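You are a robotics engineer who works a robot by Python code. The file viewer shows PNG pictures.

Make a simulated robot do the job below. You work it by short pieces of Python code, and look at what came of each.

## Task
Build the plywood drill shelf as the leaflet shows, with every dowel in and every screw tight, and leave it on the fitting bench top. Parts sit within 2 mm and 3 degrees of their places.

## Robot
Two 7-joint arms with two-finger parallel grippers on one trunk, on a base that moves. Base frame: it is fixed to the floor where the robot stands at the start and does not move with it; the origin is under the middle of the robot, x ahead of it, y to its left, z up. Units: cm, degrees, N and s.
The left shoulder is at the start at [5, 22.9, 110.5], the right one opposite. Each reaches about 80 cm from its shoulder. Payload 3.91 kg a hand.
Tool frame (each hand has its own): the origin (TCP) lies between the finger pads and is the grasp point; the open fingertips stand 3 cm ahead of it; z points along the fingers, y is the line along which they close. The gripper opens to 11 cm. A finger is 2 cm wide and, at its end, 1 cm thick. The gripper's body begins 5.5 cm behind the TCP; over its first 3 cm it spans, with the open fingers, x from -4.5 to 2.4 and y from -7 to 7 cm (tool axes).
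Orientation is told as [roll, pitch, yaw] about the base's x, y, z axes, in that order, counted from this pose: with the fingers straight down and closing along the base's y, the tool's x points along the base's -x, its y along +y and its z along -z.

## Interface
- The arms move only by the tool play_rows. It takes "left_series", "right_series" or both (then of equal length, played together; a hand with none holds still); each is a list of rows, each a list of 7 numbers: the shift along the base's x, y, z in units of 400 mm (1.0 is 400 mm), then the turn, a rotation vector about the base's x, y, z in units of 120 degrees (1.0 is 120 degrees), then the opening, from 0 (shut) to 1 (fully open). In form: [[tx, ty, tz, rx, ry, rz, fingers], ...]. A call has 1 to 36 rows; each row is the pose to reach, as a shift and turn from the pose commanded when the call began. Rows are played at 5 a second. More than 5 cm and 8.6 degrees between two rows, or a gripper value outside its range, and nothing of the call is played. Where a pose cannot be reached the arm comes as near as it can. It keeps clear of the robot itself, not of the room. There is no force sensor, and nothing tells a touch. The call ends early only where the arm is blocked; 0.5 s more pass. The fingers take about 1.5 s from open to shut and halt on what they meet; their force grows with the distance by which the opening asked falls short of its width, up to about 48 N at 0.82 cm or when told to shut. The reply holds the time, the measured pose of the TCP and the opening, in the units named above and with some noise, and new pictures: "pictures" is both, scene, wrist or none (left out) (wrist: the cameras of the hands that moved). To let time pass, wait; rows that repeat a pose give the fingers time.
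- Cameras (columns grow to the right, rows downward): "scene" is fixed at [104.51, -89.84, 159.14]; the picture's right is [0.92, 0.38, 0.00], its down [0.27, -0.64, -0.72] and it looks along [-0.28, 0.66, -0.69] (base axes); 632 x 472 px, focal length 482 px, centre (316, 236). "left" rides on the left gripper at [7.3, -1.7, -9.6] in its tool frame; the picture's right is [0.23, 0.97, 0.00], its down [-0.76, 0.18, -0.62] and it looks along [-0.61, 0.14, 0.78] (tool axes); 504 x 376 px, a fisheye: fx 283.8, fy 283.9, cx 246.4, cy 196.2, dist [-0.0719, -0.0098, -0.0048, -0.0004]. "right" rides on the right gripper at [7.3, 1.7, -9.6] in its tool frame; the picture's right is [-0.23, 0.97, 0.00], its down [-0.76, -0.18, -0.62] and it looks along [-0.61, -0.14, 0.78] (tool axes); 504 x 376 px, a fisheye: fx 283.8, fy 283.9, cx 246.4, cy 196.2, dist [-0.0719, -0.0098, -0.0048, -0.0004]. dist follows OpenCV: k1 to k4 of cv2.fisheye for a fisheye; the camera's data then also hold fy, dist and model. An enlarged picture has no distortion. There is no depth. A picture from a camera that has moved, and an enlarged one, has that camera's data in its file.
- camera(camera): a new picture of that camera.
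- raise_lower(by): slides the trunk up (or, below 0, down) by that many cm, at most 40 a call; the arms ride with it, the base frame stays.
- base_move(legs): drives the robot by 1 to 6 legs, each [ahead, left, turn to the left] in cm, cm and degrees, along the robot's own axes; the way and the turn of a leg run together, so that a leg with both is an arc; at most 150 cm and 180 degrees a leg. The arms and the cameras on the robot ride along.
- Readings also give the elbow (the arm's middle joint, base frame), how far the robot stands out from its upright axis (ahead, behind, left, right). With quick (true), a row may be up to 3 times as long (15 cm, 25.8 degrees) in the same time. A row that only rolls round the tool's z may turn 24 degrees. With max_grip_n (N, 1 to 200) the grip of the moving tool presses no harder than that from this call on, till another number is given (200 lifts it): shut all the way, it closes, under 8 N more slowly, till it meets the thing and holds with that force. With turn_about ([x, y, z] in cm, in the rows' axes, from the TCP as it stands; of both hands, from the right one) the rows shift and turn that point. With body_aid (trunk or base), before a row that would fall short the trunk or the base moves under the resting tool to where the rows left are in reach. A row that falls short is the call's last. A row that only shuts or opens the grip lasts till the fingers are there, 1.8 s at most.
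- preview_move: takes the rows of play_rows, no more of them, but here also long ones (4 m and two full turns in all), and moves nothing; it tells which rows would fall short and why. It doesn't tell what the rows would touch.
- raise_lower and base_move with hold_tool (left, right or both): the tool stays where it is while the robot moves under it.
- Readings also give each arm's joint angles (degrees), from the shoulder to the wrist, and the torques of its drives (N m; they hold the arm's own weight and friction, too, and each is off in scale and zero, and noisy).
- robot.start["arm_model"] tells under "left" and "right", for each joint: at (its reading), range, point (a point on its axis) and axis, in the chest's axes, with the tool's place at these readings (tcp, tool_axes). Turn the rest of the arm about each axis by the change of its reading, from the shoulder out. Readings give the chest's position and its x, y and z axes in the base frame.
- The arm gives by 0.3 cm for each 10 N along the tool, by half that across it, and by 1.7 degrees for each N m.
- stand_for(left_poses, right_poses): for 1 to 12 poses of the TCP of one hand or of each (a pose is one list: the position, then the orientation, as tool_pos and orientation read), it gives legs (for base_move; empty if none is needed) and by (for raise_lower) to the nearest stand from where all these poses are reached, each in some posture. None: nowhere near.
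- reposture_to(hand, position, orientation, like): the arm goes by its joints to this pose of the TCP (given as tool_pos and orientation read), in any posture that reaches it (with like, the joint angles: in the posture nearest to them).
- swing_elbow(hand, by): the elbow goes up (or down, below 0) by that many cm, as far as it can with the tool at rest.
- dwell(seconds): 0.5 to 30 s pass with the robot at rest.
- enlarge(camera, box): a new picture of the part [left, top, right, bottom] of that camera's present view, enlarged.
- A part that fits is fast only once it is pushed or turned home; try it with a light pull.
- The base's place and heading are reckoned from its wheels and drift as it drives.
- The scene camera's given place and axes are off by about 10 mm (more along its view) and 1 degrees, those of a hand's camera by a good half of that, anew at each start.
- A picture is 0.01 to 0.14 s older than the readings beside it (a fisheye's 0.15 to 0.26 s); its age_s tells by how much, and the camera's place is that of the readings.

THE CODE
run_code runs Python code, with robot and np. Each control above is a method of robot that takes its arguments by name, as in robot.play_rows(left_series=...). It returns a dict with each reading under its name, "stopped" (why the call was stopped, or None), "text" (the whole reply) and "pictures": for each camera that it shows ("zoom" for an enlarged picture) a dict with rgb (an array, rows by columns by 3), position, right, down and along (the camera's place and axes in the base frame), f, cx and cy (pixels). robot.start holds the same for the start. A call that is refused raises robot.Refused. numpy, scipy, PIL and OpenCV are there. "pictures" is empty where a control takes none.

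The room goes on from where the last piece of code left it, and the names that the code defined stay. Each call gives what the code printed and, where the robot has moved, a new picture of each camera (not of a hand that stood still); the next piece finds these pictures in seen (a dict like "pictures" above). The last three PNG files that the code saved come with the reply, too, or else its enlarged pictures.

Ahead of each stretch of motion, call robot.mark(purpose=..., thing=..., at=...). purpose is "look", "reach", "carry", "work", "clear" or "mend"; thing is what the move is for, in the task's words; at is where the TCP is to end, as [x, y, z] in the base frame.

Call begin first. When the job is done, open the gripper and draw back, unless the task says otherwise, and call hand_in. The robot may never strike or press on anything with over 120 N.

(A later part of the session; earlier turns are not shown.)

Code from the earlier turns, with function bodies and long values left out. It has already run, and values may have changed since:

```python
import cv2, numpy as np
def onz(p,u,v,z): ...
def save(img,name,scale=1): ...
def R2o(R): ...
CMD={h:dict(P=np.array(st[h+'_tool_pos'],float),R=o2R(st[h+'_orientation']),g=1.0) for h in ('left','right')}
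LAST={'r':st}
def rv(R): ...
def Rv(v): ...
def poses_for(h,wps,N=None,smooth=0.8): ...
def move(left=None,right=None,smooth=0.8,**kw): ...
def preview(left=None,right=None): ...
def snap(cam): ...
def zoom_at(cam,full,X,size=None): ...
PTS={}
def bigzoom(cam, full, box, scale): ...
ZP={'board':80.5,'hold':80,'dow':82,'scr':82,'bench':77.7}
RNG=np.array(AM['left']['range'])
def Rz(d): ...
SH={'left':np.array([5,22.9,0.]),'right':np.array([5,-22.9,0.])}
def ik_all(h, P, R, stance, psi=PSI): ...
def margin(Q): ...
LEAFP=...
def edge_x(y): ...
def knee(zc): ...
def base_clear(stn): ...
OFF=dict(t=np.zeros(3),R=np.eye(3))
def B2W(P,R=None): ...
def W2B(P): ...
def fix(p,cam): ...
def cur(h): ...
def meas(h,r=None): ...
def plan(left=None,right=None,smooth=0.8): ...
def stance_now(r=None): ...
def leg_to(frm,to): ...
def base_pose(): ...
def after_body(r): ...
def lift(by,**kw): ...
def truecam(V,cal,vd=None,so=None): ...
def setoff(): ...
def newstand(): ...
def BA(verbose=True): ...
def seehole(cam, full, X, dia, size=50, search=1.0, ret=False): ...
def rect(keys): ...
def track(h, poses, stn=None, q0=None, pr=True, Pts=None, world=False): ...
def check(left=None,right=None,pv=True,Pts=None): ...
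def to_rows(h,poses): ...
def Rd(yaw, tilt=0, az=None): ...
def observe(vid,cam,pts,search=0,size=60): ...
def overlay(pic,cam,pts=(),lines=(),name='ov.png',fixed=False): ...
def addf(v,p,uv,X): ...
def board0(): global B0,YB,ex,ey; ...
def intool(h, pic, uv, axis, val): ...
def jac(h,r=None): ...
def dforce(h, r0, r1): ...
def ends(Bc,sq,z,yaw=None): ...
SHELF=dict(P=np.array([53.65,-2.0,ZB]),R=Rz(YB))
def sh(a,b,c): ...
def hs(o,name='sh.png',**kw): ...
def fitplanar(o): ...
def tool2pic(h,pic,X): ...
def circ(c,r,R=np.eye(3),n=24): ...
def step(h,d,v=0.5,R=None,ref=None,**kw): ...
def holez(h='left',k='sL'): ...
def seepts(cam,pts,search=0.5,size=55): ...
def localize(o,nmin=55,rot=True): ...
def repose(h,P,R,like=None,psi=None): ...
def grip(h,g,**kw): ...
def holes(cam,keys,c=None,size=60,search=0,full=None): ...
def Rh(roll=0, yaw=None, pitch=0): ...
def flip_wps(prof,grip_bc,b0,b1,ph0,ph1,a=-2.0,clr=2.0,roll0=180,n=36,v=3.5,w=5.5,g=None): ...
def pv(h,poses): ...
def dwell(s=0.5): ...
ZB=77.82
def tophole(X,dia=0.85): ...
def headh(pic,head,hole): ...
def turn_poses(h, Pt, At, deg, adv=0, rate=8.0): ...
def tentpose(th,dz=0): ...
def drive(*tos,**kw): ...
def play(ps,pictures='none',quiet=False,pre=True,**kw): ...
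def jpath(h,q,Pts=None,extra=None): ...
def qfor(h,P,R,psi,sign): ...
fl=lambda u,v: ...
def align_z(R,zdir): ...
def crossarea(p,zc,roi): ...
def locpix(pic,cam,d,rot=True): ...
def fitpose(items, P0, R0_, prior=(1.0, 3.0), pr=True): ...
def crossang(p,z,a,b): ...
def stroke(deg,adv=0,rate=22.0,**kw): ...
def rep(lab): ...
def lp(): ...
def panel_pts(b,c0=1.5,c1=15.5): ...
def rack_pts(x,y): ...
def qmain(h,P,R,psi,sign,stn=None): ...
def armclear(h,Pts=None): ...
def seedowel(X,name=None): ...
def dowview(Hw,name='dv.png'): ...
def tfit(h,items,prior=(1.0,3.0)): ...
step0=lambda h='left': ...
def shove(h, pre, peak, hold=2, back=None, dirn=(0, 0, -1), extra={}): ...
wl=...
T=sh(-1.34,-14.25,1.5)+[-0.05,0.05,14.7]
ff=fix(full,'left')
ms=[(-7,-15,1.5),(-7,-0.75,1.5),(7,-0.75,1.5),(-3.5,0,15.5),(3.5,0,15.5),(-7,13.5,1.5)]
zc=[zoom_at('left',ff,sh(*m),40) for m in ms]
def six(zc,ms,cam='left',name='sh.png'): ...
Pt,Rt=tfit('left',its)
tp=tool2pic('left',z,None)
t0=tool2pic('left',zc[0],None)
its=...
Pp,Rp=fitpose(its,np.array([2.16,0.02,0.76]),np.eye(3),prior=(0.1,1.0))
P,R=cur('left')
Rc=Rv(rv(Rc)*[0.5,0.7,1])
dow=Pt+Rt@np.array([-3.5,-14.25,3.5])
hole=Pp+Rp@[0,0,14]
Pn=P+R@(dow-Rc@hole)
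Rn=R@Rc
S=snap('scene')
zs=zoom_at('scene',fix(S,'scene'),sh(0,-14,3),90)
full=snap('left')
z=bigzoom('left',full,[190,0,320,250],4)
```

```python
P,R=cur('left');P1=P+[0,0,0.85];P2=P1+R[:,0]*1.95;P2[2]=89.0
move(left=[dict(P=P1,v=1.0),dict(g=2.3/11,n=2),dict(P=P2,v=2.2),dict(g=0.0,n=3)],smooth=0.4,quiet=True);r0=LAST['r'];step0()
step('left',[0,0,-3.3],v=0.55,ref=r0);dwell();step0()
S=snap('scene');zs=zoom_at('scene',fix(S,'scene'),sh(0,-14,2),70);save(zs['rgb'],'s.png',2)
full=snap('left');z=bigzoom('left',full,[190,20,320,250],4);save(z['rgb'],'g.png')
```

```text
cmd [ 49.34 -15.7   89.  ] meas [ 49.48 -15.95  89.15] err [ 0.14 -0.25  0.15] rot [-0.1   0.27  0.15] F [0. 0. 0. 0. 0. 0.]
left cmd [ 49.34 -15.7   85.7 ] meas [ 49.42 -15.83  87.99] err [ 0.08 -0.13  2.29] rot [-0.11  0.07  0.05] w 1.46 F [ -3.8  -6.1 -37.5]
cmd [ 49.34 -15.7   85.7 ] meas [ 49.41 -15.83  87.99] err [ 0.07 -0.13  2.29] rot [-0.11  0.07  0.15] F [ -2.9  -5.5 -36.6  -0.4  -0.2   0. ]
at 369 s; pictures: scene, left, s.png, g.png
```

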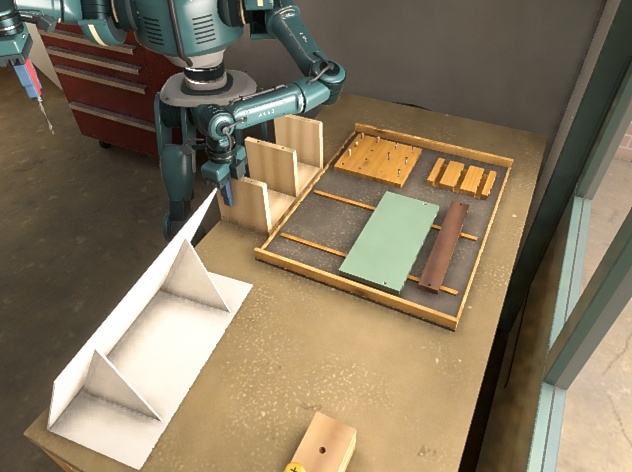

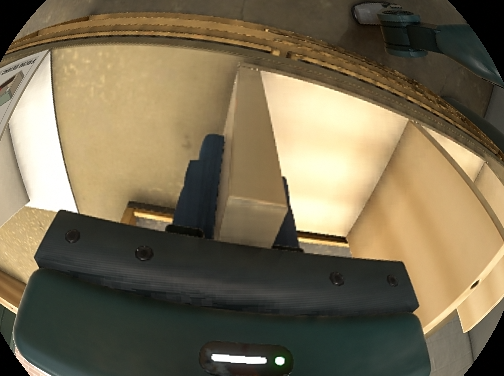

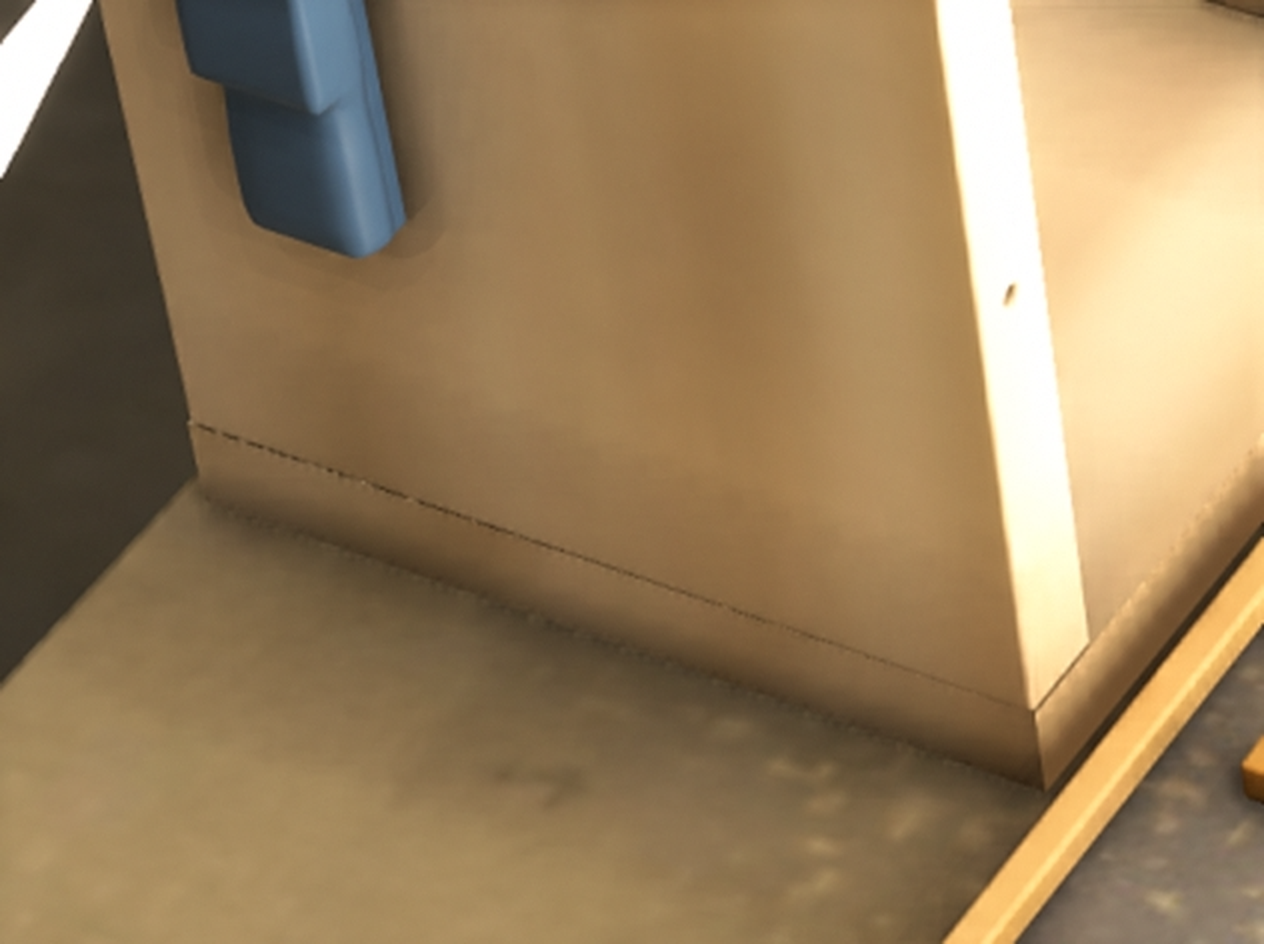

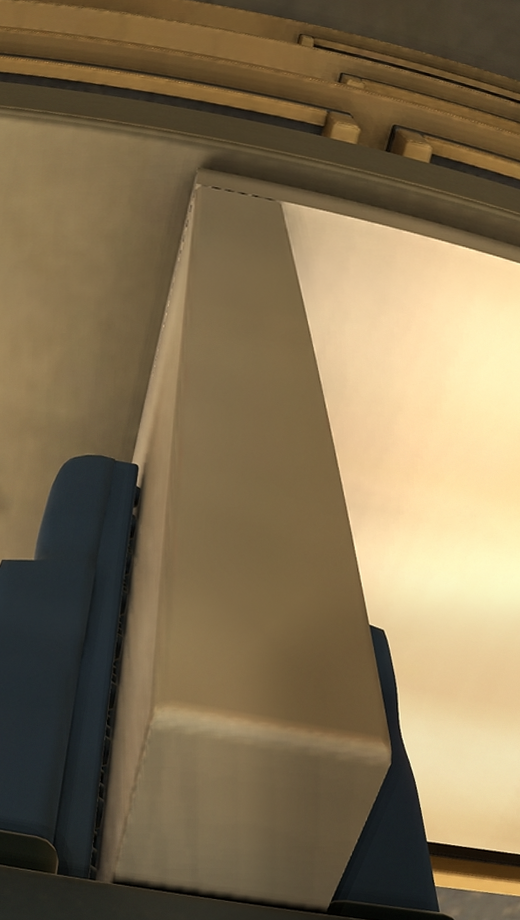

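```python
step('left',[0,0,-0.45],v=0.45,ref=r0)
P,R=cur('left')
robot.mark(purpose='clear',thing='right side',at=W2B(P+[0,0,12]).tolist())
move(left=[dict(P=P+[0,0,2.7],v=1.5),dict(g=3.6/11,n=2),dict(P=P+[0,0,13],v=3)],smooth=0.4);dwell()
print(RNG, SH)
full=snap('left');ff=fix(full,'left')
ms=[(-3.5,-14.25,15.5),(3.5,-14.25,15.5),(-7,-15,1.5),(-3.5,0,15.5),(3.5,0,15.5),(7,-0.75,1.5)]
zc=[zoom_at('left',ff,sh(*m),50) for m in ms];six(zc,ms)
```

```text
left cmd [ 49.34 -15.7   85.25] meas [ 49.42 -15.83  87.99] err [ 0.08 -0.13  2.74] rot [-0.21  0.08  0.15] w 1.46 F [ -3.8  -7.9 -43.9]
left [47.35, -18.32, 98.46] [0.1, -0.1, -7.3] w 3.55 err [ 0.27 -0.2   0.21] [0.   0.17 0.25] q [80.3, 31.5, -73.5, 93.0, 82.1, -101.8, 121.2]
[[ -66.  170.]
 [ -23.  147.]
 [-147.  147.]
 [   2.  144.]
 [-164.  164.]
 [-115.  115.]
 [-172.  172.]] {'left': array([ 5. , 22.9,  0. ]), 'right': array([  5. , -22.9,   0. ])}
at 373 s; pictures: scene, left, sh.png
```

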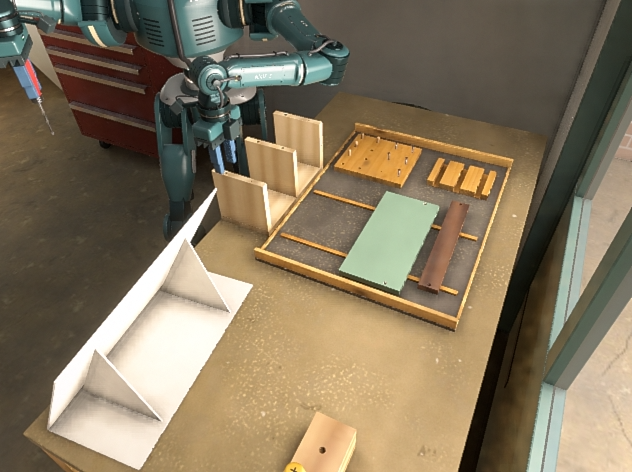

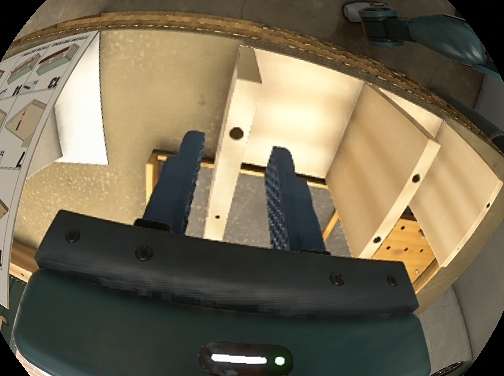

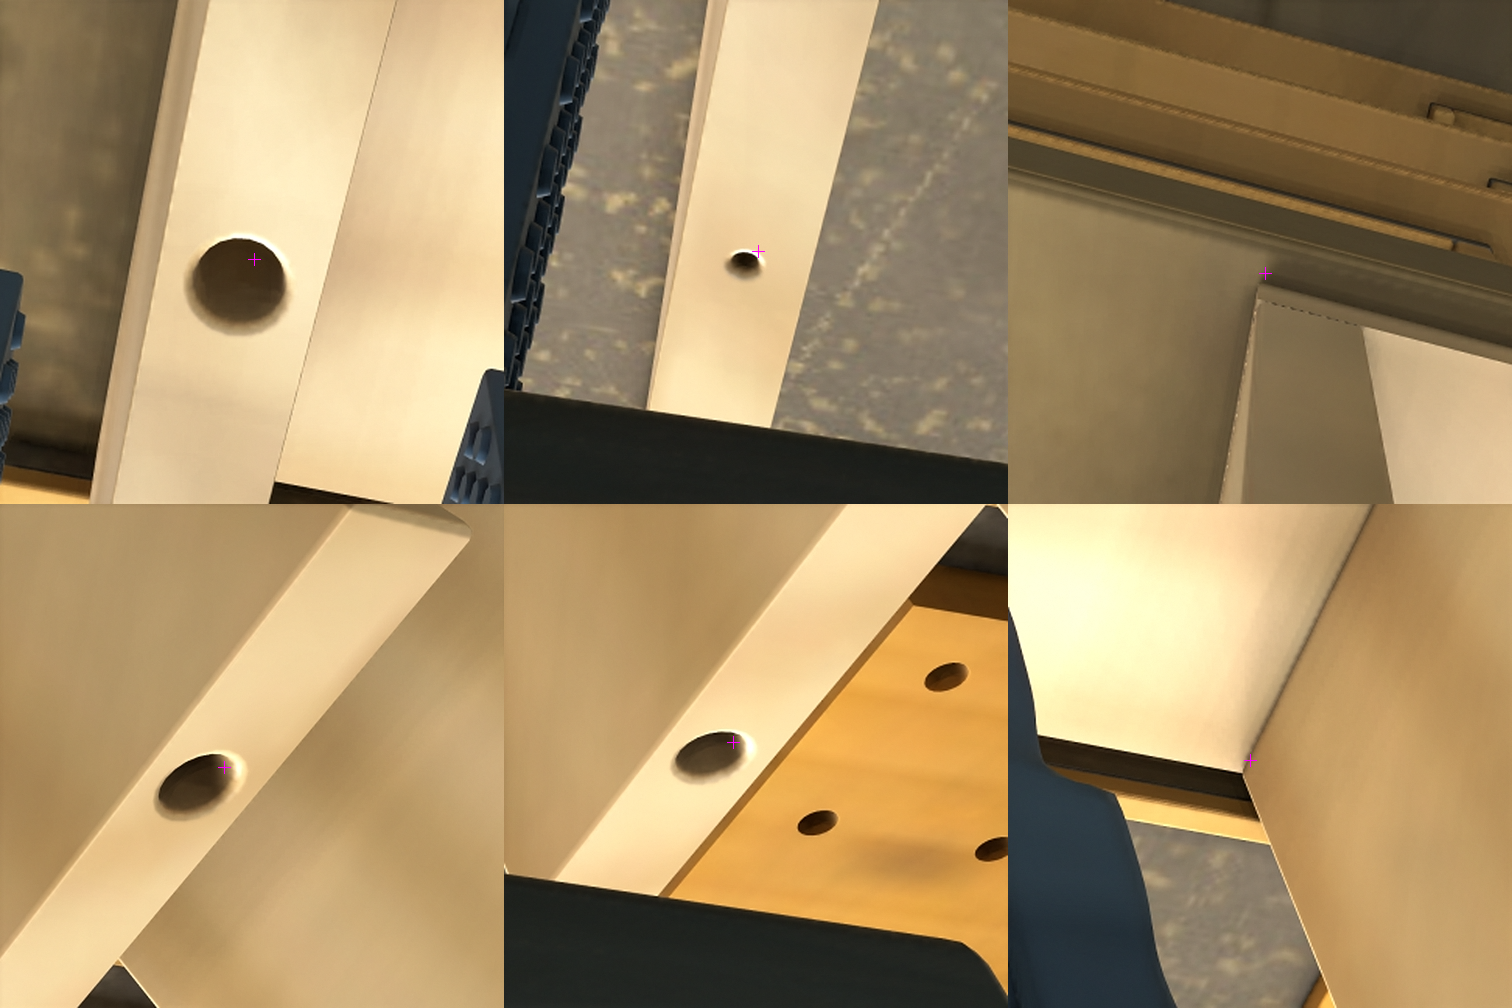

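```python
def wfit(cam,items,prior=(1.0,1.0),setit=True,flat=True):
    P,R=fitpose([(fix(p,cam),uv,m) for p,uv,m in items],SHELF['P'],SHELF['R'],prior)
    print('pose',P,rv(R));return P,R
its=[(zc[0],(239,285),ms[0]),(zc[1],(240,264),ms[1]),(zc[2],(250,297),ms[2]),(zc[3],(200,283),ms[3]),(zc[4],(210,253),ms[4]),(zc[5],(235,268),ms[5])]
P,R=wfit('left',its);YS=rv(R)[2];SHELF['P']=np.r_[P[:2],ZB];SHELF['R']=Rz(YS);print(SHELF['P'],YS)
Eprof=np.array([[-15,0],[15,0],[15,15.5],[-15,15.5]]);CG=5.3
def bestm(h,P,R,stn,sign=None,torso=True):
    Q,E,ps=ik_all(h,P,R,stn,np.arange(-180,180,5.))
    if not len(Q): return -99,None
    m=margin(Q).astype(float)
    if torso:
        W=P-19*R[:,2];c=np.array(stn[:2]);dd=np.min([np.linalg.norm((E+(W-E)*s)[:,:2]-c,axis=1) for s in (0,.25,.5,.75,1)],0);m=np.minimum(m,(dd-17)*3)
    if sign: m=np.where(Q[:,5]*sign>0,m,-99)
    i=np.argmax(m);return m[i],Q[i]
res=[]
for x in (4,8,12,16):
  for y in (-8,-2,4,10):
    for hd in (-25,-12,0,12):
      for cz in (117,123):
        stn=(x,y,hd,cz)
        Ls=[(sh(-2,0,CG),Rh(180)),(sh(-2,0,20),Rh(90)),(sh(-2,0,15.5-CG),Rh(0)),(sh(-11,0,15.5-CG),Rh(0))]
        a=min(bestm('left',P,R,stn)[0] for P,R in Ls)
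        if a<3: continue
        b=min(bestm('right',sh(3.5,14.25,15.5+14+dz),Rd(YS+20),stn)[0] for dz in (0,4))
        t=None
        for tilt in (0,10,20,30,40):
            R=Rd(YS,tilt,-8)
            if bestm('left',PTS['S1']+[0,0,2],R,stn)[0]>14: t=tilt;break
        d=bestm('left',PTS['D7']+[0,0,2],Rd(YS),stn)[0]
        res.append((stn,round(a),round(b),t,round(d)))
for r_ in sorted(res,key=lambda r:(-min(r[1],r[2],20),r[3] if r[3] is not None else 99))[:40]: print(r_)
```

```text
fit d [ 0.29 -0.04  0.    0.27 -0.01  0.01] rms mm 0.07 sd [0.02 0.02 0.02 0.07 0.07 0.06]
pose [53.8  -1.8  77.82] [ 0.28 -0.   -4.06]
[53.8  -1.8  77.82] -4.06223004409936
((4, 10, 0, 117), 14, 21, None, -99)
((4, 10, 0, 123), 12, 23, None, -99)
((4, 4, 0, 123), 10, 11, None, -99)
((4, 4, 12, 117), 10, 28, None, -99)
((4, 4, 12, 123), 10, 31, None, -99)
((4, -2, 12, 117), 9, 17, None, -99)
((4, -2, 12, 123), 9, 20, None, -99)
((4, 4, 0, 117), 10, 7, 40, -99)
((4, 10, 12, 117), 6, 29, None, -99)
((8, 10, -12, 117), 5, 7, 10, 42)
((8, 10, -12, 123), 5, 9, 20, 34)
((8, 10, 0, 117), 5, 26, 30, -99)
((8, 10, 0, 123), 5, 28, 40, -99)
((8, 10, 12, 117), 4, 32, None, -99)
((4, 10, -12, 123), 14, -1, 30, -99)
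((8, 10, -25, 117), 5, -99, 0, 43)
((8, 10, -25, 123), 5, -99, 0, 48)
((4, -8, -25, 117), 8, -99, 10, 34)
((4, -2, -25, 117), 9, -99, 10, 43)
((4, -2, -25, 123), 9, -99, 10, 32)
((4, 4, -25, 117), 10, -99, 10, 44)
((4, 4, -25, 123), 10, -99, 10, 38)
((4, 10, -25, 117), 13, -99, 10, 44)
((4, -8, -25, 123), 14, -99, 20, 14)
((4, -8, -12, 117), 14, -99, 20, -99)
((4, -2, -12, 117), 9, -99, 20, -99)
((4, 4, -12, 117), 10, -99, 20, -99)
((4, 10, -25, 123), 14, -99, 20, 39)
((4, -8, -12, 123), 14, -99, 30, -99)
((4, -2, -12, 123), 9, -99, 30, -99)
((4, 4, -12, 123), 10, -99, 30, -99)
((4, 10, -12, 117), 14, -99, 30, -99)
((4, -8, 0, 117), 14, -99, 40, -99)
((4, -2, 0, 117), 9, -99, 40, -99)
((4, -8, 0, 123), 14, -99, None, -99)
((4, -8, 12, 117), 14, -99, None, -99)
((4, -8, 12, 123), 14, -99, None, -99)
((4, -2, 0, 123), 9, -99, None, -99)
at 373 s; pictures: none, as the robot has not moved
```

```python
res=[]
for x in (4,6,8):
  for y in (10,14,18,22):
    for hd in (-20,-15,-10,-5):
      for cz in (115,119,123):
       for db in (0,-4):
        stn=(x,y,hd,cz)
        Ls=[(sh(-2,0,CG),Rh(180)),(sh(-2,db/2,20),Rh(90)),(sh(-2,db,15.5-CG),Rh(0)),(sh(-10.8,db,15.5-CG),Rh(0))]
        aa=[bestm('left',P,R,stn)[0] for P,R in Ls];a=min(aa)
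        if a<3: continue
        b=min(bestm('right',sh(3.5,14.25+db,15.5+14+dz),Rd(YS+20),stn)[0] for dz in (0,4))
        if b<8: continue
        t=99
        for tilt in (0,10,15,20,25,30,40):
            R=Rd(YS,tilt,-8)
            if bestm('left',PTS['S1']+[0,0,2],R,stn)[0]>14: t=tilt;break
        d=bestm('left',PTS['D7']+[0,0,2],Rd(YS),stn)[0]
        res.append((stn,db,np.round(aa).tolist(),round(b),t,round(d)))
for r_ in sorted(res,key=lambda r:(r[4]-min(r[2])-min(r[3],20)*0.5))[:30]: print(r_)
```

```text
((8, 14, -20, 115), -4, [25.0, 22.0, 21.0, 10.0], 8, 0, 41)
((8, 18, -20, 115), -4, [21.0, 17.0, 15.0, 12.0], 15, 10, 41)
((8, 18, -20, 119), -4, [19.0, 19.0, 13.0, 11.0], 17, 10, 44)
((8, 22, -20, 115), 0, [13.0, 15.0, 15.0, 12.0], 14, 10, 41)
((8, 14, -15, 115), -4, [24.0, 20.0, 18.0, 10.0], 17, 10, 41)
((6, 18, -20, 115), -4, [22.0, 19.0, 16.0, 13.0], 10, 10, 42)
((8, 14, -15, 119), -4, [22.0, 21.0, 17.0, 9.0], 18, 10, 44)
((8, 18, -20, 123), -4, [15.0, 19.0, 11.0, 9.0], 18, 10, 46)
((8, 18, -15, 115), 0, [16.0, 17.0, 18.0, 10.0], 16, 10, 41)
((8, 18, -15, 115), -4, [16.0, 15.0, 10.0, 8.0], 22, 10, 41)
((8, 22, -20, 119), 0, [10.0, 16.0, 13.0, 11.0], 16, 10, 44)
((8, 10, -10, 115), -4, [24.0, 22.0, 21.0, 7.0], 18, 10, 41)
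((8, 14, -20, 123), -4, [23.0, 24.0, 19.0, 10.0], 11, 10, 48)
((8, 18, -20, 123), 0, [15.0, 21.0, 19.0, 10.0], 11, 10, 46)
((8, 14, -10, 115), -4, [20.0, 17.0, 14.0, 10.0], 23, 15, 41)
((8, 14, -10, 119), -4, [18.0, 18.0, 12.0, 10.0], 25, 15, 35)
((8, 18, -20, 119), 0, [19.0, 21.0, 21.0, 10.0], 10, 10, 44)
((6, 14, -15, 115), -4, [24.0, 21.0, 19.0, 13.0], 13, 15, 41)
((6, 14, -15, 119), -4, [22.0, 22.0, 17.0, 12.0], 15, 15, 35)
((8, 14, -15, 123), -4, [19.0, 22.0, 15.0, 10.0], 19, 15, 39)
((8, 14, -20, 119), -4, [25.0, 23.0, 21.0, 9.0], 10, 10, 45)
((8, 18, -15, 119), 0, [14.0, 19.0, 17.0, 10.0], 18, 15, 43)
((8, 22, -20, 115), -4, [13.0, 12.0, 7.0, 4.0], 20, 10, 41)
((8, 14, -15, 119), 0, [22.0, 24.0, 24.0, 8.0], 11, 10, 44)
((6, 14, -10, 115), -4, [20.0, 18.0, 14.0, 13.0], 21, 20, 26)
((6, 18, -20, 119), -4, [19.0, 19.0, 14.0, 12.0], 12, 15, 43)
((8, 10, -15, 123), -4, [25.0, 24.0, 23.0, 7.0], 12, 10, 42)
((8, 18, -15, 119), -4, [14.0, 15.0, 8.0, 8.0], 24, 15, 43)
((8, 22, -15, 115), 0, [8.0, 12.0, 10.0, 8.0], 22, 15, 41)
((6, 22, -20, 115), 0, [13.0, 16.0, 16.0, 13.0], 9, 15, 41)
at 373 s; pictures: none, as the robot has not moved
```

```python
def wposes(P0,R0_,wps,h='left',g=0.3,smooth=0.8):
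    sv=dict(CMD[h]);CMD[h].update(P=np.array(P0,float),R=R0_,g=g)
    try: return poses_for(h,wps,smooth=smooth)
    finally: CMD[h].update(sv)
def ride(h,stn):
    s0=stance_now();P,R=cur(h);Q=Rz(stn[2]-s0[2]);return np.array([stn[0],stn[1],stn[3]])+Q@(P-np.array([s0[0],s0[1],s0[3]])),Q@R
def showtrack(out,k=3):
    for a in out[::k]+[out[-1]]:
        if a: print(a[5].round().tolist(),a[0].round().tolist(),a[1].round().tolist(),a[2],round(a[3],1),round(a[4]))
stA=(8,14,-15,119);P0,R0_=ride('left',stA);print(P0,R2o(R0_),ride('right',stA)[0])
app=[dict(P=sh(-5,3,23),R=Rh(180,pitch=50)),dict(P=sh(-6,0,17),R=Rh(180,pitch=15)),dict(P=sh(-4,0,8),R=Rh(180)),dict(P=sh(-2,0,CG),v=1.5)]
o1=track('left',wposes(P0,R0_,app),stn=stA,world=True);showtrack(o1)
for dirn in (180,-180):
    fw=flip_wps(Eprof,np.array([0,CG]),0,-5,0,dirn)
    o2=track('left',wposes(sh(-2,0,CG),Rh(180),fw+[dict(P=sh(-2,-5,15.5-CG)),dict(P=sh(-10.8,-5,15.5-CG))]),stn=stA,q0=o1[-1][0],world=True);showtrack(o2,4)
```

```text
[ 58.34  14.03 101.67] [ 0.12 -0.27 46.45] [ 40.56 -22.14 117.45]
left n 20 min margin 2.9 min clear 25.2 max jump 10 end q [65.0, -17.0, -141.0, 70.0, 5.0, -107.0, 140.0] E [ 41.1  18.1 105.4] psi -66.0
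[58.0, 13.0, 102.0] [80.0, 30.0, -74.0, 95.0, 80.0, -102.0, 121.0] [49.0, 41.0, 115.0] -104.0 38.3 2
[55.0, 9.0, 101.0] [84.0, 25.0, -82.0, 103.0, 71.0, -101.0, 119.0] [50.0, 38.0, 116.0] -98.0 36.1 3
[52.0, 5.0, 101.0] [87.0, 17.0, -89.0, 109.0, 60.0, -101.0, 116.0] [50.0, 34.0, 118.0] -92.0 32.7 3
[49.0, 2.0, 100.0] [89.0, 8.0, -98.0, 112.0, 48.0, -101.0, 115.0] [49.0, 29.0, 118.0] -86.0 31.0 5
[48.0, -0.0, 97.0] [86.0, -2.0, -112.0, 109.0, 28.0, -109.0, 125.0] [48.0, 24.0, 116.0] -80.0 29.5 6
[49.0, -1.0, 90.0] [82.0, -18.0, -136.0, 93.0, 21.0, -112.0, 142.0] [44.0, 17.0, 114.0] -62.0 27.0 9
[51.0, -2.0, 84.0] [67.0, -18.0, -143.0, 72.0, 8.0, -108.0, 141.0] [41.0, 18.0, 106.0] -64.0 25.3 4
[52.0, -2.0, 83.0] [65.0, -17.0, -141.0, 70.0, 5.0, -107.0, 140.0] [41.0, 18.0, 105.0] -66.0 25.2 3
left n 37 min margin -5.0 min clear 20.9 max jump 7 end q [62.0, -23.0, -131.0, 76.0, -1.0, -120.0, -52.0] E [ 38.5  15.6 104.6] psi -84.0
[52.0, -2.0, 85.0] [68.0, -16.0, -140.0, 74.0, 6.0, -109.0, 138.0] [42.0, 18.0, 106.0] -66.0 25.3 4
[52.0, -2.0, 90.0] [81.0, -19.0, -141.0, 85.0, 18.0, -111.0, 121.0] [43.0, 17.0, 113.0] -56.0 25.4 4
[52.0, -2.0, 94.0] [87.0, -19.0, -138.0, 90.0, 22.0, -112.0, 99.0] [44.0, 16.0, 116.0] -54.0 25.6 6
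[52.0, -3.0, 96.0] [89.0, -20.0, -136.0, 91.0, 23.0, -112.0, 75.0] [43.0, 16.0, 117.0] -54.0 25.9 6
[52.0, -4.0, 95.0] [87.0, -20.0, -135.0, 88.0, 21.0, -111.0, 51.0] [43.0, 16.0, 116.0] -56.0 26.2 6
[52.0, -5.0, 97.0] [90.0, -20.0, -133.0, 89.0, 22.0, -111.0, 27.0] [43.0, 16.0, 118.0] -56.0 25.9 6
[52.0, -6.0, 98.0] [89.0, -20.0, -131.0, 88.0, 21.0, -111.0, 3.0] [43.0, 16.0, 117.0] -58.0 24.1 6
[51.0, -6.0, 96.0] [83.0, -19.0, -130.0, 83.0, 14.0, -111.0, -22.0] [43.0, 16.0, 114.0] -64.0 22.3 6
[51.0, -7.0, 91.0] [73.0, -19.0, -130.0, 75.0, 5.0, -109.0, -47.0] [42.0, 17.0, 109.0] -72.0 21.0 6
[43.0, -6.0, 88.0] [62.0, -23.0, -131.0, 76.0, -1.0, -120.0, -52.0] [38.0, 16.0, 105.0] -84.0 24.0 3
[43.0, -6.0, 88.0] [62.0, -23.0, -131.0, 76.0, -1.0, -120.0, -52.0] [38.0, 16.0, 105.0] -84.0 24.0 3
left n 37 min margin -41.4 min clear 20.9 max jump 112 end q [-0.0, -16.0, -61.0, 76.0, 82.0, 73.0, 89.0] E [17.  24.6 89.7] psi 170.0
[52.0, -2.0, 85.0] [68.0, -16.0, -140.0, 74.0, 6.0, -109.0, 140.0] [42.0, 18.0, 106.0] -66.0 25.3 4
[52.0, -2.0, 90.0] [73.0, -11.0, -131.0, 85.0, 2.0, -113.0, 153.0] [44.0, 20.0, 109.0] -72.0 25.9 3
[52.0, -2.0, 94.0] [73.0, -8.0, -123.0, 90.0, -5.0, -115.0, 166.0] [45.0, 22.0, 109.0] -80.0 23.9 3
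[52.0, -3.0, 96.0] [61.0, -2.0, -106.0, 91.0, -25.0, -111.0, 169.0] [44.0, 25.0, 103.0] -102.0 22.9 8
[52.0, -4.0, 95.0] [34.0, -2.0, -80.0, 88.0, -57.0, -93.0, 172.0] [35.0, 27.0, 94.0] -140.0 22.7 8
[52.0, -5.0, 97.0] [6.0, -18.0, -49.0, 89.0, -88.0, -62.0, 180.0] [20.0, 23.0, 90.0] 172.0 24.2 12
[52.0, -6.0, 98.0] [2.0, -24.0, -44.0, 88.0, 85.0, 55.0, 22.0] [17.0, 21.0, 91.0] 162.0 24.3 13
[51.0, -6.0, 96.0] [10.0, -17.0, -53.0, 83.0, 94.0, 66.0, 49.0] [22.0, 23.0, 91.0] 178.0 22.5 7
[51.0, -7.0, 91.0] [10.0, -17.0, -53.0, 75.0, 91.0, 66.0, 80.0] [22.0, 23.0, 91.0] 178.0 21.0 8
[43.0, -6.0, 88.0] [-0.0, -16.0, -61.0, 76.0, 82.0, 73.0, 89.0] [17.0, 25.0, 90.0] 170.0 24.0 2
[43.0, -6.0, 88.0] [-0.0, -16.0, -61.0, 76.0, 82.0, 73.0, 89.0] [17.0, 25.0, 90.0] 170.0 24.0 2
at 373 s; pictures: none, as the robot has not moved
```

```python
import re
def emul(h,poses,stn,n=36,pr=True):
    s0=stance_now();Q=Rz(s0[2]-stn[2]);a=np.array([stn[0],stn[1],stn[3]]);b=np.array([s0[0],s0[1],s0[3]])
    idx=np.unique(np.linspace(0,len(poses)-1,min(len(poses),n)).round().astype(int))
    ps=[(W2B(b+Q@(poses[i][0]-a)),OFF['R'].T@Q@poses[i][1],CMD[h]['g']) for i in idx]
    t=robot.preview_move(**{h+'_series':to_rows(h,ps)})['text']
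    if pr: print(stn,t[:330].replace('\n',' '))
    return t
def seqA(stn,db,roll0=180,dirn=180):
    P0,R0_=ride('left',stn)
    app=[dict(P=sh(-5,3,23),R=Rh(roll0,pitch=50)),dict(P=sh(-6,0,17),R=Rh(roll0,pitch=15)),dict(P=sh(-4,0,8),R=Rh(roll0)),dict(P=sh(-2,0,CG),v=1.5)]
    fw=flip_wps(Eprof,np.array([0,CG]),0,db,0,dirn,roll0=roll0)
    return wposes(P0,R0_,app+fw+[dict(P=sh(-2,db,15.5-CG)),dict(P=sh(-10.8,db,15.5-CG),v=2)])
for stn in [(8,14,-15,119),(8,10,-10,119),(8,10,-15,119),(6,8,-10,119),(6,10,-12,115),(8,6,-8,119),(8,5,15,123)]:
    for db in (-5,0): emul('left',seqA(stn,db),stn)
```

```text
(8, 14, -15, 119) every row is in reach
(8, 14, -15, 119) every row is in reach
(8, 10, -10, 119) every row is in reach
(8, 10, -10, 119) every row is in reach
(8, 10, -15, 119) every row is in reach
(8, 10, -15, 119) every row is in reach
(6, 8, -10, 119) every row is in reach
(6, 8, -10, 119) every row is in reach
(6, 10, -12, 115) every row is in reach
(6, 10, -12, 115) left hand would fall short: row 35, 36 (row 35: joint 2, 3, 6 at its end (1 is at the shoulder); short by 0.9 cm and 0.0 degrees; another posture of the arm reaches the last pose; with body_aid the robot looks for a place from which the rows are in reach)
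(8, 6, -8, 119) every row is in reach
(8, 6, -8, 119) every row is in reach
(8, 5, 15, 123) left hand would fall short: row 36 (row 36: the arm would meet the robot's body; short by 1.2 cm and 0.0 degrees; no clear posture reaches the last pose from here; it does with the base -10.0 cm ahead and 0.0 to the left; it does with the tool turned by [21.0, 1.0, -21.0] degrees about the base axes; with body_aid the robot look
(8, 5, 15, 123) every row is in reach
at 373 s; pictures: scene
```

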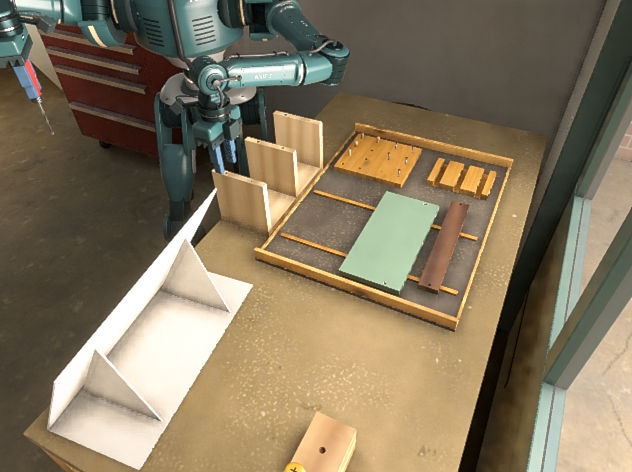

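```python
stA=(8,10,-12,119);DB=-5
robot.mark(purpose='reach',thing='shelf (to turn it over)',at=W2B(sh(-2,0,CG)).tolist())
print(ride('left',stA)[0],ride('right',stA)[0])
lift(3.3);drive(stA[:3]);dwell()
full=snap('left');ff=fix(full,'left');save(full['rgb'],'L.png',2)
full2=snap('right');save(full2['rgb'],'R.png',2)
```

```text
[ 58.27  12.67 101.67] [ 42.4  -24.38 117.45]
None base [17.34, 22.36, -69.0] chest [17.64, 22.57, 119.29] t 373.9 out [54.9, 29.5, 44.3, 54.3]
left [47.33, -18.26, 101.57] [0.1, -0.1, -7.3] w 3.55 err [0. 0. 0.] [0. 0. 0.] q [79.7, 31.4, -73.4, 92.9, 81.6, -101.7, 121.1]
right [7.27, -25.16, 117.16] [-0.1, -0.3, -145.2] w 2.67 err [0. 0. 0.] [0. 0. 0.] q [122.0, 56.8, -98.6, 106.0, -68.2, 102.9, -53.6]
legs [[0.9, -16.8, 54.0]]
None base [7.86, 10.12, -14.1] chest [7.27, 10.01, 119.23] t 376.7 out [54.9, 29.5, 44.3, 54.3]
left [57.84, 10.95, 101.58] [0.1, -0.1, 47.7] w 3.55 err [0. 0. 0.] [0. 0. 0.] q [79.8, 31.4, -73.4, 92.9, 81.7, -101.7, 121.1]
right [40.64, -25.74, 117.06] [-0.1, -0.2, -90.2] w 2.67 err [0. 0. 0.] [0. 0. 0.] q [122.0, 56.8, -98.6, 106.0, -68.2, 103.0, -53.6]
now [  8.1  10.3 -12.5 119.2]
at 377 s; pictures: scene, right, left, L.png, R.png
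```

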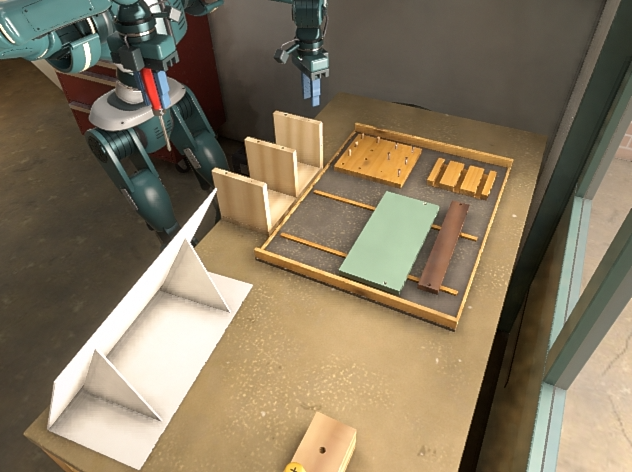

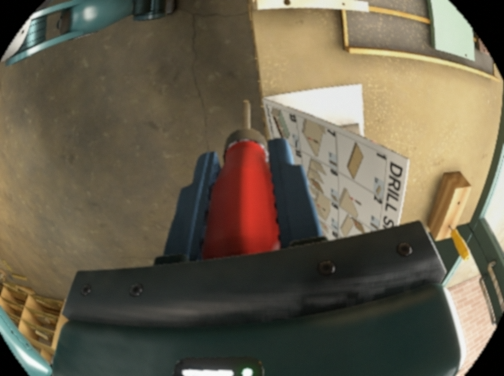

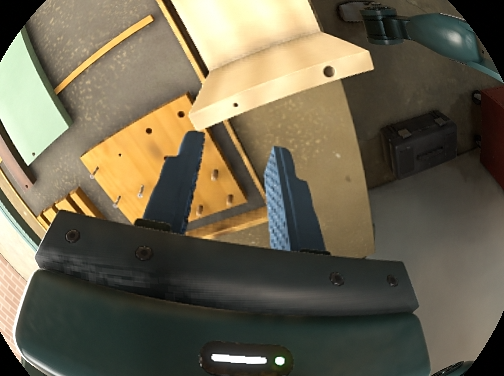

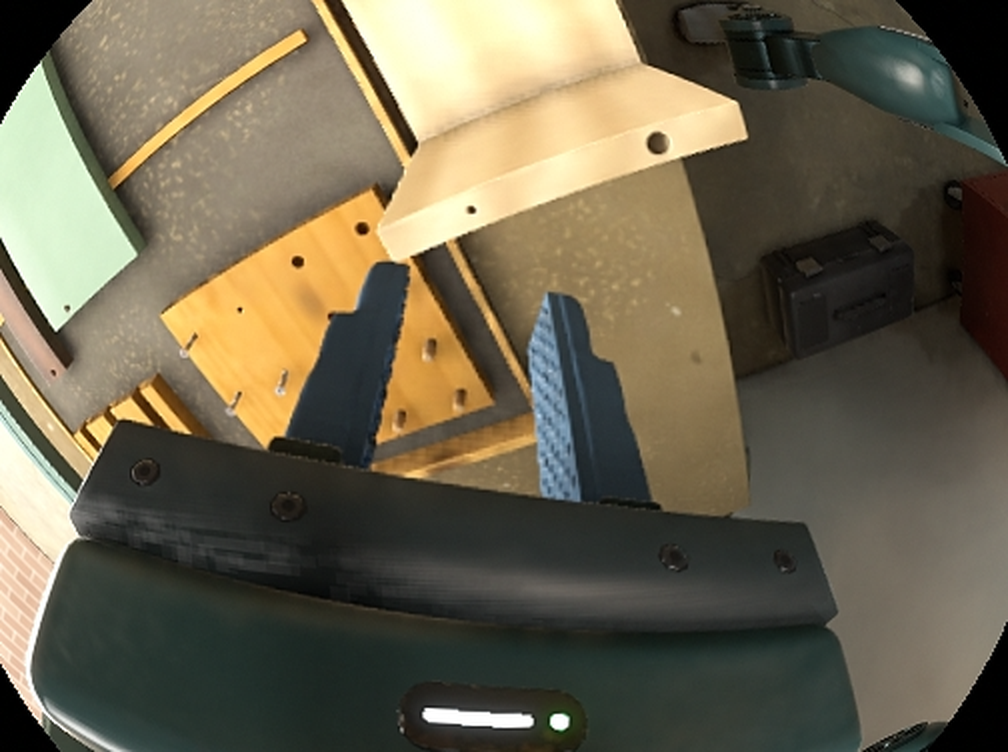

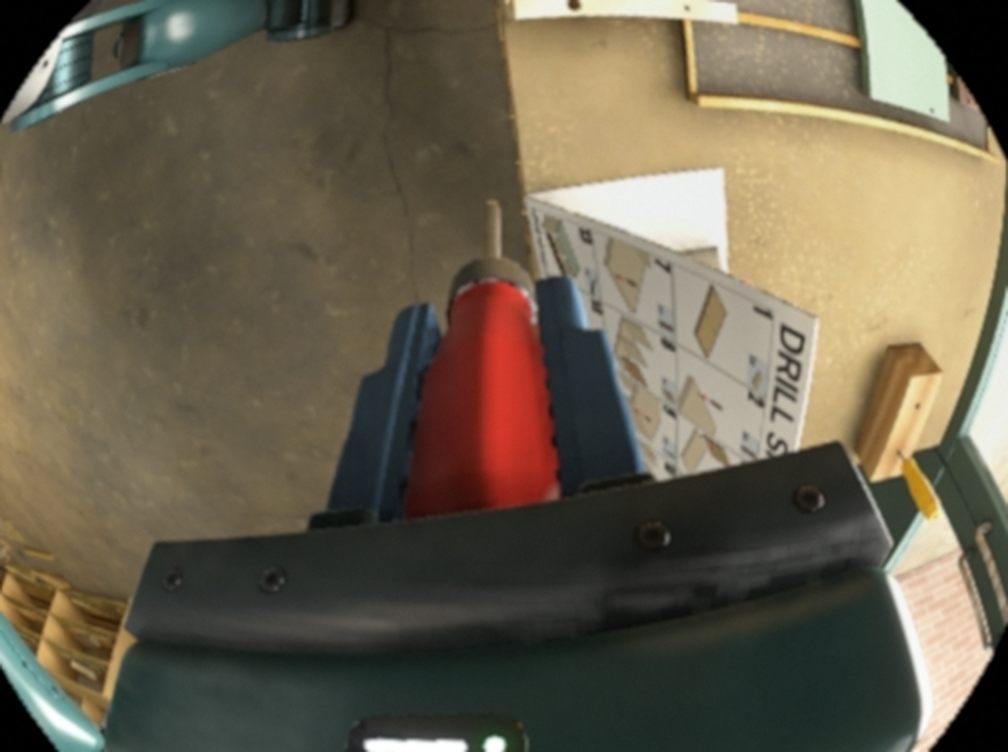

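```python
HH={k:np.r_[PTS[k][:2],ZP['hold']] for k in ['D0','D1','D2','D3','D4','D5','D6','D7','S0','S1','S3']};HH['D0']=PTS['Hh0']
o=seepts('left',[('D0',HH['D0'],0.8),('D4',HH['D4'],0.8),('S0',HH['S0'],0.4),('Ts',PTS['T_sL'],0.8),('dLt',sh(-3.5,14.25,15.5),0.8),('sLt',sh(3.5,14.25,15.5),0.4)],search=0.7,size=60)
def tiles6(o,name='sh.png',cam=None):
    ims=[overlay(a['z'],a['cam'],[a['X']],name=None)[126:378,126:378] if a['cam']!='scene' else overlay(a['z'],a['cam'],[a['X']],name=None)[110:362,190:442] for a in o]
    while len(ims)%4: ims.append(ims[0]*0)
    save(np.concatenate([np.concatenate(ims[i:i+4],1) for i in range(0,len(ims),4)],0),name)
tiles6(o)
```

```text
left D0 72 [67.32 13.52 80.31] d [ 0.   -0.24  0.  ]
left D4 72 [72.31 13.15 80.31] d [ 0.01 -0.33  0.  ]
left S0 72 [78.38 13.69 80.31] d [ 0.02 -0.39  0.  ]
left Ts 40 [92.57  4.87 80.88] d [-0.22  0.43  0.  ]
left dLt 61 [51.33 12.26 93.32] d [ 0.02 -0.4   0.  ]
left sLt fail
at 377 s; pictures: sh.png
```

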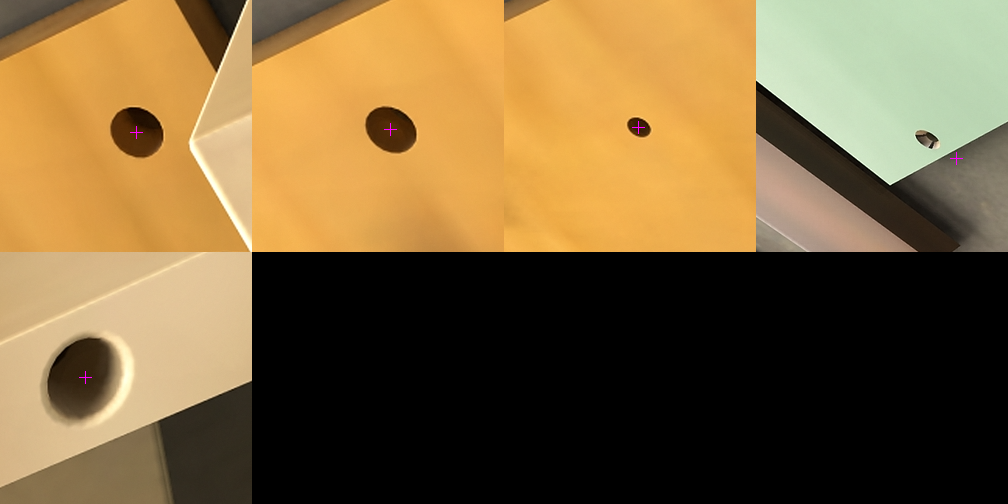

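```python
o[3]['X']=onz(o[3]['zf'],171+126,139+126,80.88);o[3]['n']=72;print(o[3]['X']-o[3]['W'])
localize(o[:4])
robot.mark(purpose='reach',thing='shelf (to turn it over)',at=W2B(sh(-2,0,CG)).tolist())
app=[dict(P=sh(-5,3,23),R=Rh(180,pitch=50),g=4.5/11),dict(P=sh(-7.5,0,17),R=Rh(180,pitch=15)),dict(P=sh(-7.0,0,10),R=Rh(180),v=3)]
preview(left=app+[dict(P=sh(-2,0,CG))])
move(left=app);dwell()
full=snap('left');save(overlay(full,'left',[],[[sh(-7,b,1.5),sh(-7,b,15.5)] for b in (-.75,.75,13.5,-13.5)],name=None),'L.png',2)
```

```text
[-0.05 -0.63  0.  ]
stand [0.83 0.17 2.42] dth 0.79 res 0.055
left hand would fall short: row 18 (row 18: joint 2, 3, 6 at its end (1 is at the shoulder); short by 1.0 cm and 2.0 degrees; another posture of the arm reaches the last pose; with body_aid the robot looks for a place from which the rows are in reach)
Traceback (most recent call last):
  File "code153", line 6, in <module>
    move(left=app);dwell()
    ~~~~^^^^^^^^^^
  File "code8", line 64, in move
    def move(left=None,right=None,smooth=0.8,**kw): return play(plan(left,right,smooth),**kw)
                                                           ~~~~^^^^^^^^^^^^^^^^^^^^^^^^^^^^^^
  File "code79", line 7, in play
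    if 'every row is in reach' not in t: raise RuntimeError('preview: '+t)
                                         ^^^^^^^^^^^^^^^^^^^^^^^^^^^^^^^^^
RuntimeError: preview: left hand would fall short: row 17, 18 (row 17: joint 2, 6 at its end (1 is at the shoulder); short by 0.7 cm and 2.0 degrees; another posture of the arm reaches the last pose; with body_aid the robot looks for a place from which the rows are in reach)
at 377 s; pictures: scene
```

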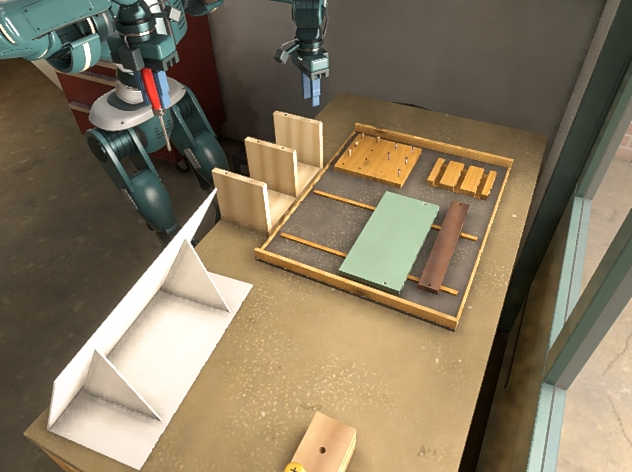

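```python
stn=stance_now();print(np.round(stn,1))
def fam(h,P,R,sign,stn=None,step=10,m0=1):
    Q,E,ps=ik_all(h,P,R,stn or stance_now(),np.arange(-180,180,step*1.));m=margin(Q);k=(m>m0)&(Q[:,5]*sign>0)
    for q,e,p,mm in sorted(zip(Q[k].round().tolist(),E[k].round().tolist(),ps[k],m[k]),key=lambda a:(a[2]-90)%360): print('  ',p,q,e,round(mm))
for lab,P,R in [('G180',sh(-2,0,CG),Rh(180)),('G0',sh(-2,0,CG),Rh(0)),('top',sh(-2,-2.5,20),Rh(270)),('end',sh(-2,DB,15.5-CG),Rh(0)),('out',sh(-10.8,DB,15.5-CG),Rh(0))]:
    print(lab);fam('left',P,R,-1)
```

```text
[  8.1   9.7 -11.7 119.2]
G180
   150.0 [-9.0, -19.0, -31.0, 77.0, -122.0, -42.0, 105.0] [13.0, 21.0, 90.0] 4
   160.0 [-5.0, -14.0, -38.0, 77.0, -111.0, -48.0, 101.0] [15.0, 23.0, 89.0] 9
   170.0 [-1.0, -9.0, -45.0, 77.0, -102.0, -54.0, 99.0] [17.0, 25.0, 89.0] 14
   -180.0 [4.0, -5.0, -52.0, 77.0, -94.0, -60.0, 98.0] [20.0, 26.0, 89.0] 18
   -170.0 [9.0, -2.0, -60.0, 77.0, -86.0, -67.0, 98.0] [23.0, 27.0, 89.0] 21
   -160.0 [14.0, 1.0, -68.0, 77.0, -79.0, -73.0, 99.0] [26.0, 28.0, 89.0] 24
   -150.0 [20.0, 3.0, -76.0, 77.0, -71.0, -79.0, 100.0] [29.0, 29.0, 90.0] 26
   -140.0 [26.0, 4.0, -84.0, 77.0, -64.0, -85.0, 103.0] [31.0, 29.0, 91.0] 27
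   -130.0 [32.0, 4.0, -93.0, 77.0, -56.0, -90.0, 106.0] [34.0, 28.0, 93.0] 25
   -120.0 [39.0, 3.0, -101.0, 77.0, -48.0, -95.0, 110.0] [36.0, 27.0, 95.0] 20
   -110.0 [44.0, 2.0, -109.0, 77.0, -40.0, -100.0, 114.0] [38.0, 26.0, 97.0] 15
   -100.0 [50.0, -1.0, -117.0, 77.0, -31.0, -103.0, 120.0] [40.0, 24.0, 99.0] 12
   -90.0 [55.0, -4.0, -125.0, 77.0, -22.0, -106.0, 125.0] [41.0, 23.0, 101.0] 9
   -80.0 [60.0, -7.0, -132.0, 77.0, -12.0, -108.0, 132.0] [42.0, 21.0, 103.0] 7
   -70.0 [64.0, -12.0, -140.0, 77.0, -2.0, -109.0, 138.0] [42.0, 18.0, 105.0] 6
G0
   150.0 [-9.0, -19.0, -31.0, 77.0, -122.0, -42.0, -75.0] [13.0, 21.0, 90.0] 4
   160.0 [-5.0, -14.0, -38.0, 77.0, -111.0, -48.0, -79.0] [15.0, 23.0, 89.0] 9
   170.0 [-1.0, -9.0, -45.0, 77.0, -102.0, -54.0, -81.0] [17.0, 25.0, 89.0] 14
   -180.0 [4.0, -5.0, -52.0, 77.0, -94.0, -60.0, -82.0] [20.0, 26.0, 89.0] 18
   -170.0 [9.0, -2.0, -60.0, 77.0, -86.0, -67.0, -82.0] [23.0, 27.0, 89.0] 21
   -160.0 [14.0, 1.0, -68.0, 77.0, -79.0, -73.0, -81.0] [26.0, 28.0, 89.0] 24
   -150.0 [20.0, 3.0, -76.0, 77.0, -71.0, -79.0, -80.0] [29.0, 29.0, 90.0] 26
   -140.0 [26.0, 4.0, -84.0, 77.0, -64.0, -85.0, -77.0] [31.0, 29.0, 91.0] 27
   -130.0 [32.0, 4.0, -93.0, 77.0, -56.0, -90.0, -74.0] [34.0, 28.0, 93.0] 25
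   -120.0 [39.0, 3.0, -101.0, 77.0, -48.0, -95.0, -70.0] [36.0, 27.0, 95.0] 20
   -110.0 [44.0, 2.0, -109.0, 77.0, -40.0, -100.0, -66.0] [38.0, 26.0, 97.0] 15
   -100.0 [50.0, -1.0, -117.0, 77.0, -31.0, -103.0, -60.0] [40.0, 24.0, 99.0] 12
   -90.0 [55.0, -4.0, -125.0, 77.0, -22.0, -106.0, -55.0] [41.0, 23.0, 101.0] 9
   -80.0 [60.0, -7.0, -132.0, 77.0, -12.0, -108.0, -48.0] [42.0, 21.0, 103.0] 7
   -70.0 [64.0, -12.0, -140.0, 77.0, -2.0, -109.0, -42.0] [42.0, 18.0, 105.0] 6
top
   160.0 [-5.0, -19.0, -43.0, 99.0, -92.0, -49.0, -24.0] [14.0, 20.0, 90.0] 4
   170.0 [1.0, -14.0, -48.0, 99.0, -85.0, -56.0, -24.0] [18.0, 22.0, 90.0] 9
   -180.0 [7.0, -10.0, -54.0, 99.0, -80.0, -64.0, -23.0] [21.0, 24.0, 89.0] 13
   -170.0 [13.0, -5.0, -60.0, 99.0, -74.0, -71.0, -21.0] [25.0, 25.0, 90.0] 18
   -160.0 [20.0, -2.0, -66.0, 99.0, -68.0, -79.0, -18.0] [28.0, 26.0, 90.0] 21
   -150.0 [27.0, 1.0, -73.0, 99.0, -62.0, -86.0, -15.0] [32.0, 27.0, 92.0] 24
   -140.0 [34.0, 2.0, -79.0, 99.0, -56.0, -92.0, -11.0] [35.0, 27.0, 94.0] 23
   -130.0 [41.0, 3.0, -86.0, 99.0, -49.0, -98.0, -6.0] [38.0, 27.0, 96.0] 17
   -120.0 [49.0, 3.0, -94.0, 99.0, -42.0, -104.0, -1.0] [40.0, 26.0, 99.0] 11
   -110.0 [56.0, 2.0, -101.0, 99.0, -33.0, -109.0, 6.0] [43.0, 25.0, 102.0] 6
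   -100.0 [64.0, 1.0, -107.0, 99.0, -24.0, -112.0, 13.0] [44.0, 24.0, 105.0] 3
   -50.0 [95.0, -19.0, -137.0, 99.0, 25.0, -112.0, 54.0] [44.0, 14.0, 120.0] 3
end
   160.0 [-2.0, -19.0, -42.0, 77.0, -106.0, -51.0, -89.0] [16.0, 20.0, 90.0] 4
   170.0 [3.0, -15.0, -49.0, 77.0, -98.0, -58.0, -90.0] [18.0, 21.0, 90.0] 8
   -180.0 [8.0, -11.0, -55.0, 77.0, -90.0, -64.0, -91.0] [21.0, 23.0, 90.0] 12
   -170.0 [13.0, -8.0, -62.0, 77.0, -82.0, -70.0, -90.0] [24.0, 23.0, 90.0] 15
   -160.0 [19.0, -6.0, -70.0, 77.0, -75.0, -76.0, -89.0] [27.0, 24.0, 90.0] 17
   -150.0 [25.0, -4.0, -77.0, 77.0, -67.0, -82.0, -87.0] [30.0, 24.0, 91.0] 19
   -140.0 [31.0, -3.0, -85.0, 77.0, -60.0, -88.0, -84.0] [33.0, 24.0, 93.0] 20
   -130.0 [37.0, -3.0, -92.0, 77.0, -52.0, -93.0, -81.0] [35.0, 24.0, 94.0] 20
   -120.0 [43.0, -3.0, -100.0, 77.0, -44.0, -98.0, -76.0] [37.0, 23.0, 96.0] 17
   -110.0 [49.0, -5.0, -107.0, 77.0, -35.0, -102.0, -71.0] [39.0, 22.0, 99.0] 13
   -100.0 [55.0, -7.0, -115.0, 77.0, -26.0, -105.0, -66.0] [40.0, 21.0, 101.0] 10
   -90.0 [60.0, -10.0, -122.0, 77.0, -17.0, -107.0, -60.0] [41.0, 19.0, 103.0] 8
   -80.0 [65.0, -13.0, -128.0, 77.0, -7.0, -109.0, -53.0] [42.0, 17.0, 106.0] 6
   -70.0 [70.0, -18.0, -135.0, 77.0, 3.0, -109.0, -47.0] [42.0, 15.0, 108.0] 5
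out
   150.0 [-14.0, -18.0, -50.0, 84.0, -113.0, -56.0, -88.0] [10.0, 22.0, 91.0] 5
   160.0 [-9.0, -14.0, -56.0, 84.0, -105.0, -63.0, -91.0] [12.0, 23.0, 90.0] 9
   170.0 [-3.0, -10.0, -62.0, 84.0, -97.0, -70.0, -92.0] [15.0, 24.0, 89.0] 13
   -180.0 [3.0, -7.0, -69.0, 84.0, -89.0, -76.0, -92.0] [19.0, 25.0, 89.0] 16
   -170.0 [9.0, -5.0, -75.0, 84.0, -82.0, -83.0, -92.0] [22.0, 25.0, 89.0] 18
   -160.0 [16.0, -4.0, -82.0, 84.0, -75.0, -90.0, -91.0] [25.0, 25.0, 90.0] 19
   -150.0 [22.0, -4.0, -89.0, 84.0, -68.0, -96.0, -88.0] [28.0, 25.0, 91.0] 19
   -140.0 [29.0, -4.0, -96.0, 84.0, -60.0, -102.0, -85.0] [31.0, 24.0, 92.0] 13
   -130.0 [35.0, -5.0, -103.0, 84.0, -51.0, -108.0, -81.0] [34.0, 23.0, 94.0] 7
   -120.0 [42.0, -7.0, -110.0, 84.0, -42.0, -113.0, -76.0] [36.0, 22.0, 96.0] 2
at 377 s; pictures: none, as the robot has not moved
```

```python
OBST=np.r_[LEAFP,panel_pts(14.25),panel_pts(0),panel_pts(-14.25)]
Pg,Rg=sh(-9,0,20),Rh(180,pitch=18);q=qfor('left',Pg,Rg,-138,-1);print(q.round(),margin(q));jpath('left',q,Pts=OBST,extra=np.array([0,0,3.]))
```

```text
[  37.    3.  -85.  116.  -38. -112.   74.] 2.918639028865755
[([59, 13, 102], 4.9, [59, 13, 99]), ([59, 12, 98], 1.7, [59, 12, 95]), ([59, 11, 96], -0.3, [59, 11, 93]), ([58, 10, 94], 0.8, [59, 10, 91]), ([57, 8, 93], 2.4, [59, 9, 90]), ([56, 6, 92], 1.4, [58, 7, 90]), ([54, 4, 92], 1.8, [57, 4, 90]), ([52, 2, 93], 1.7, [55, 2, 91]), ([50, 1, 94], 0.8, [53, 1, 92]), ([47, -1, 96], 0.3, [50, -1, 94]), ([45, -1, 98], 2.4, [48, -1, 97])]
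at 377 s; pictures: none, as the robot has not moved
```

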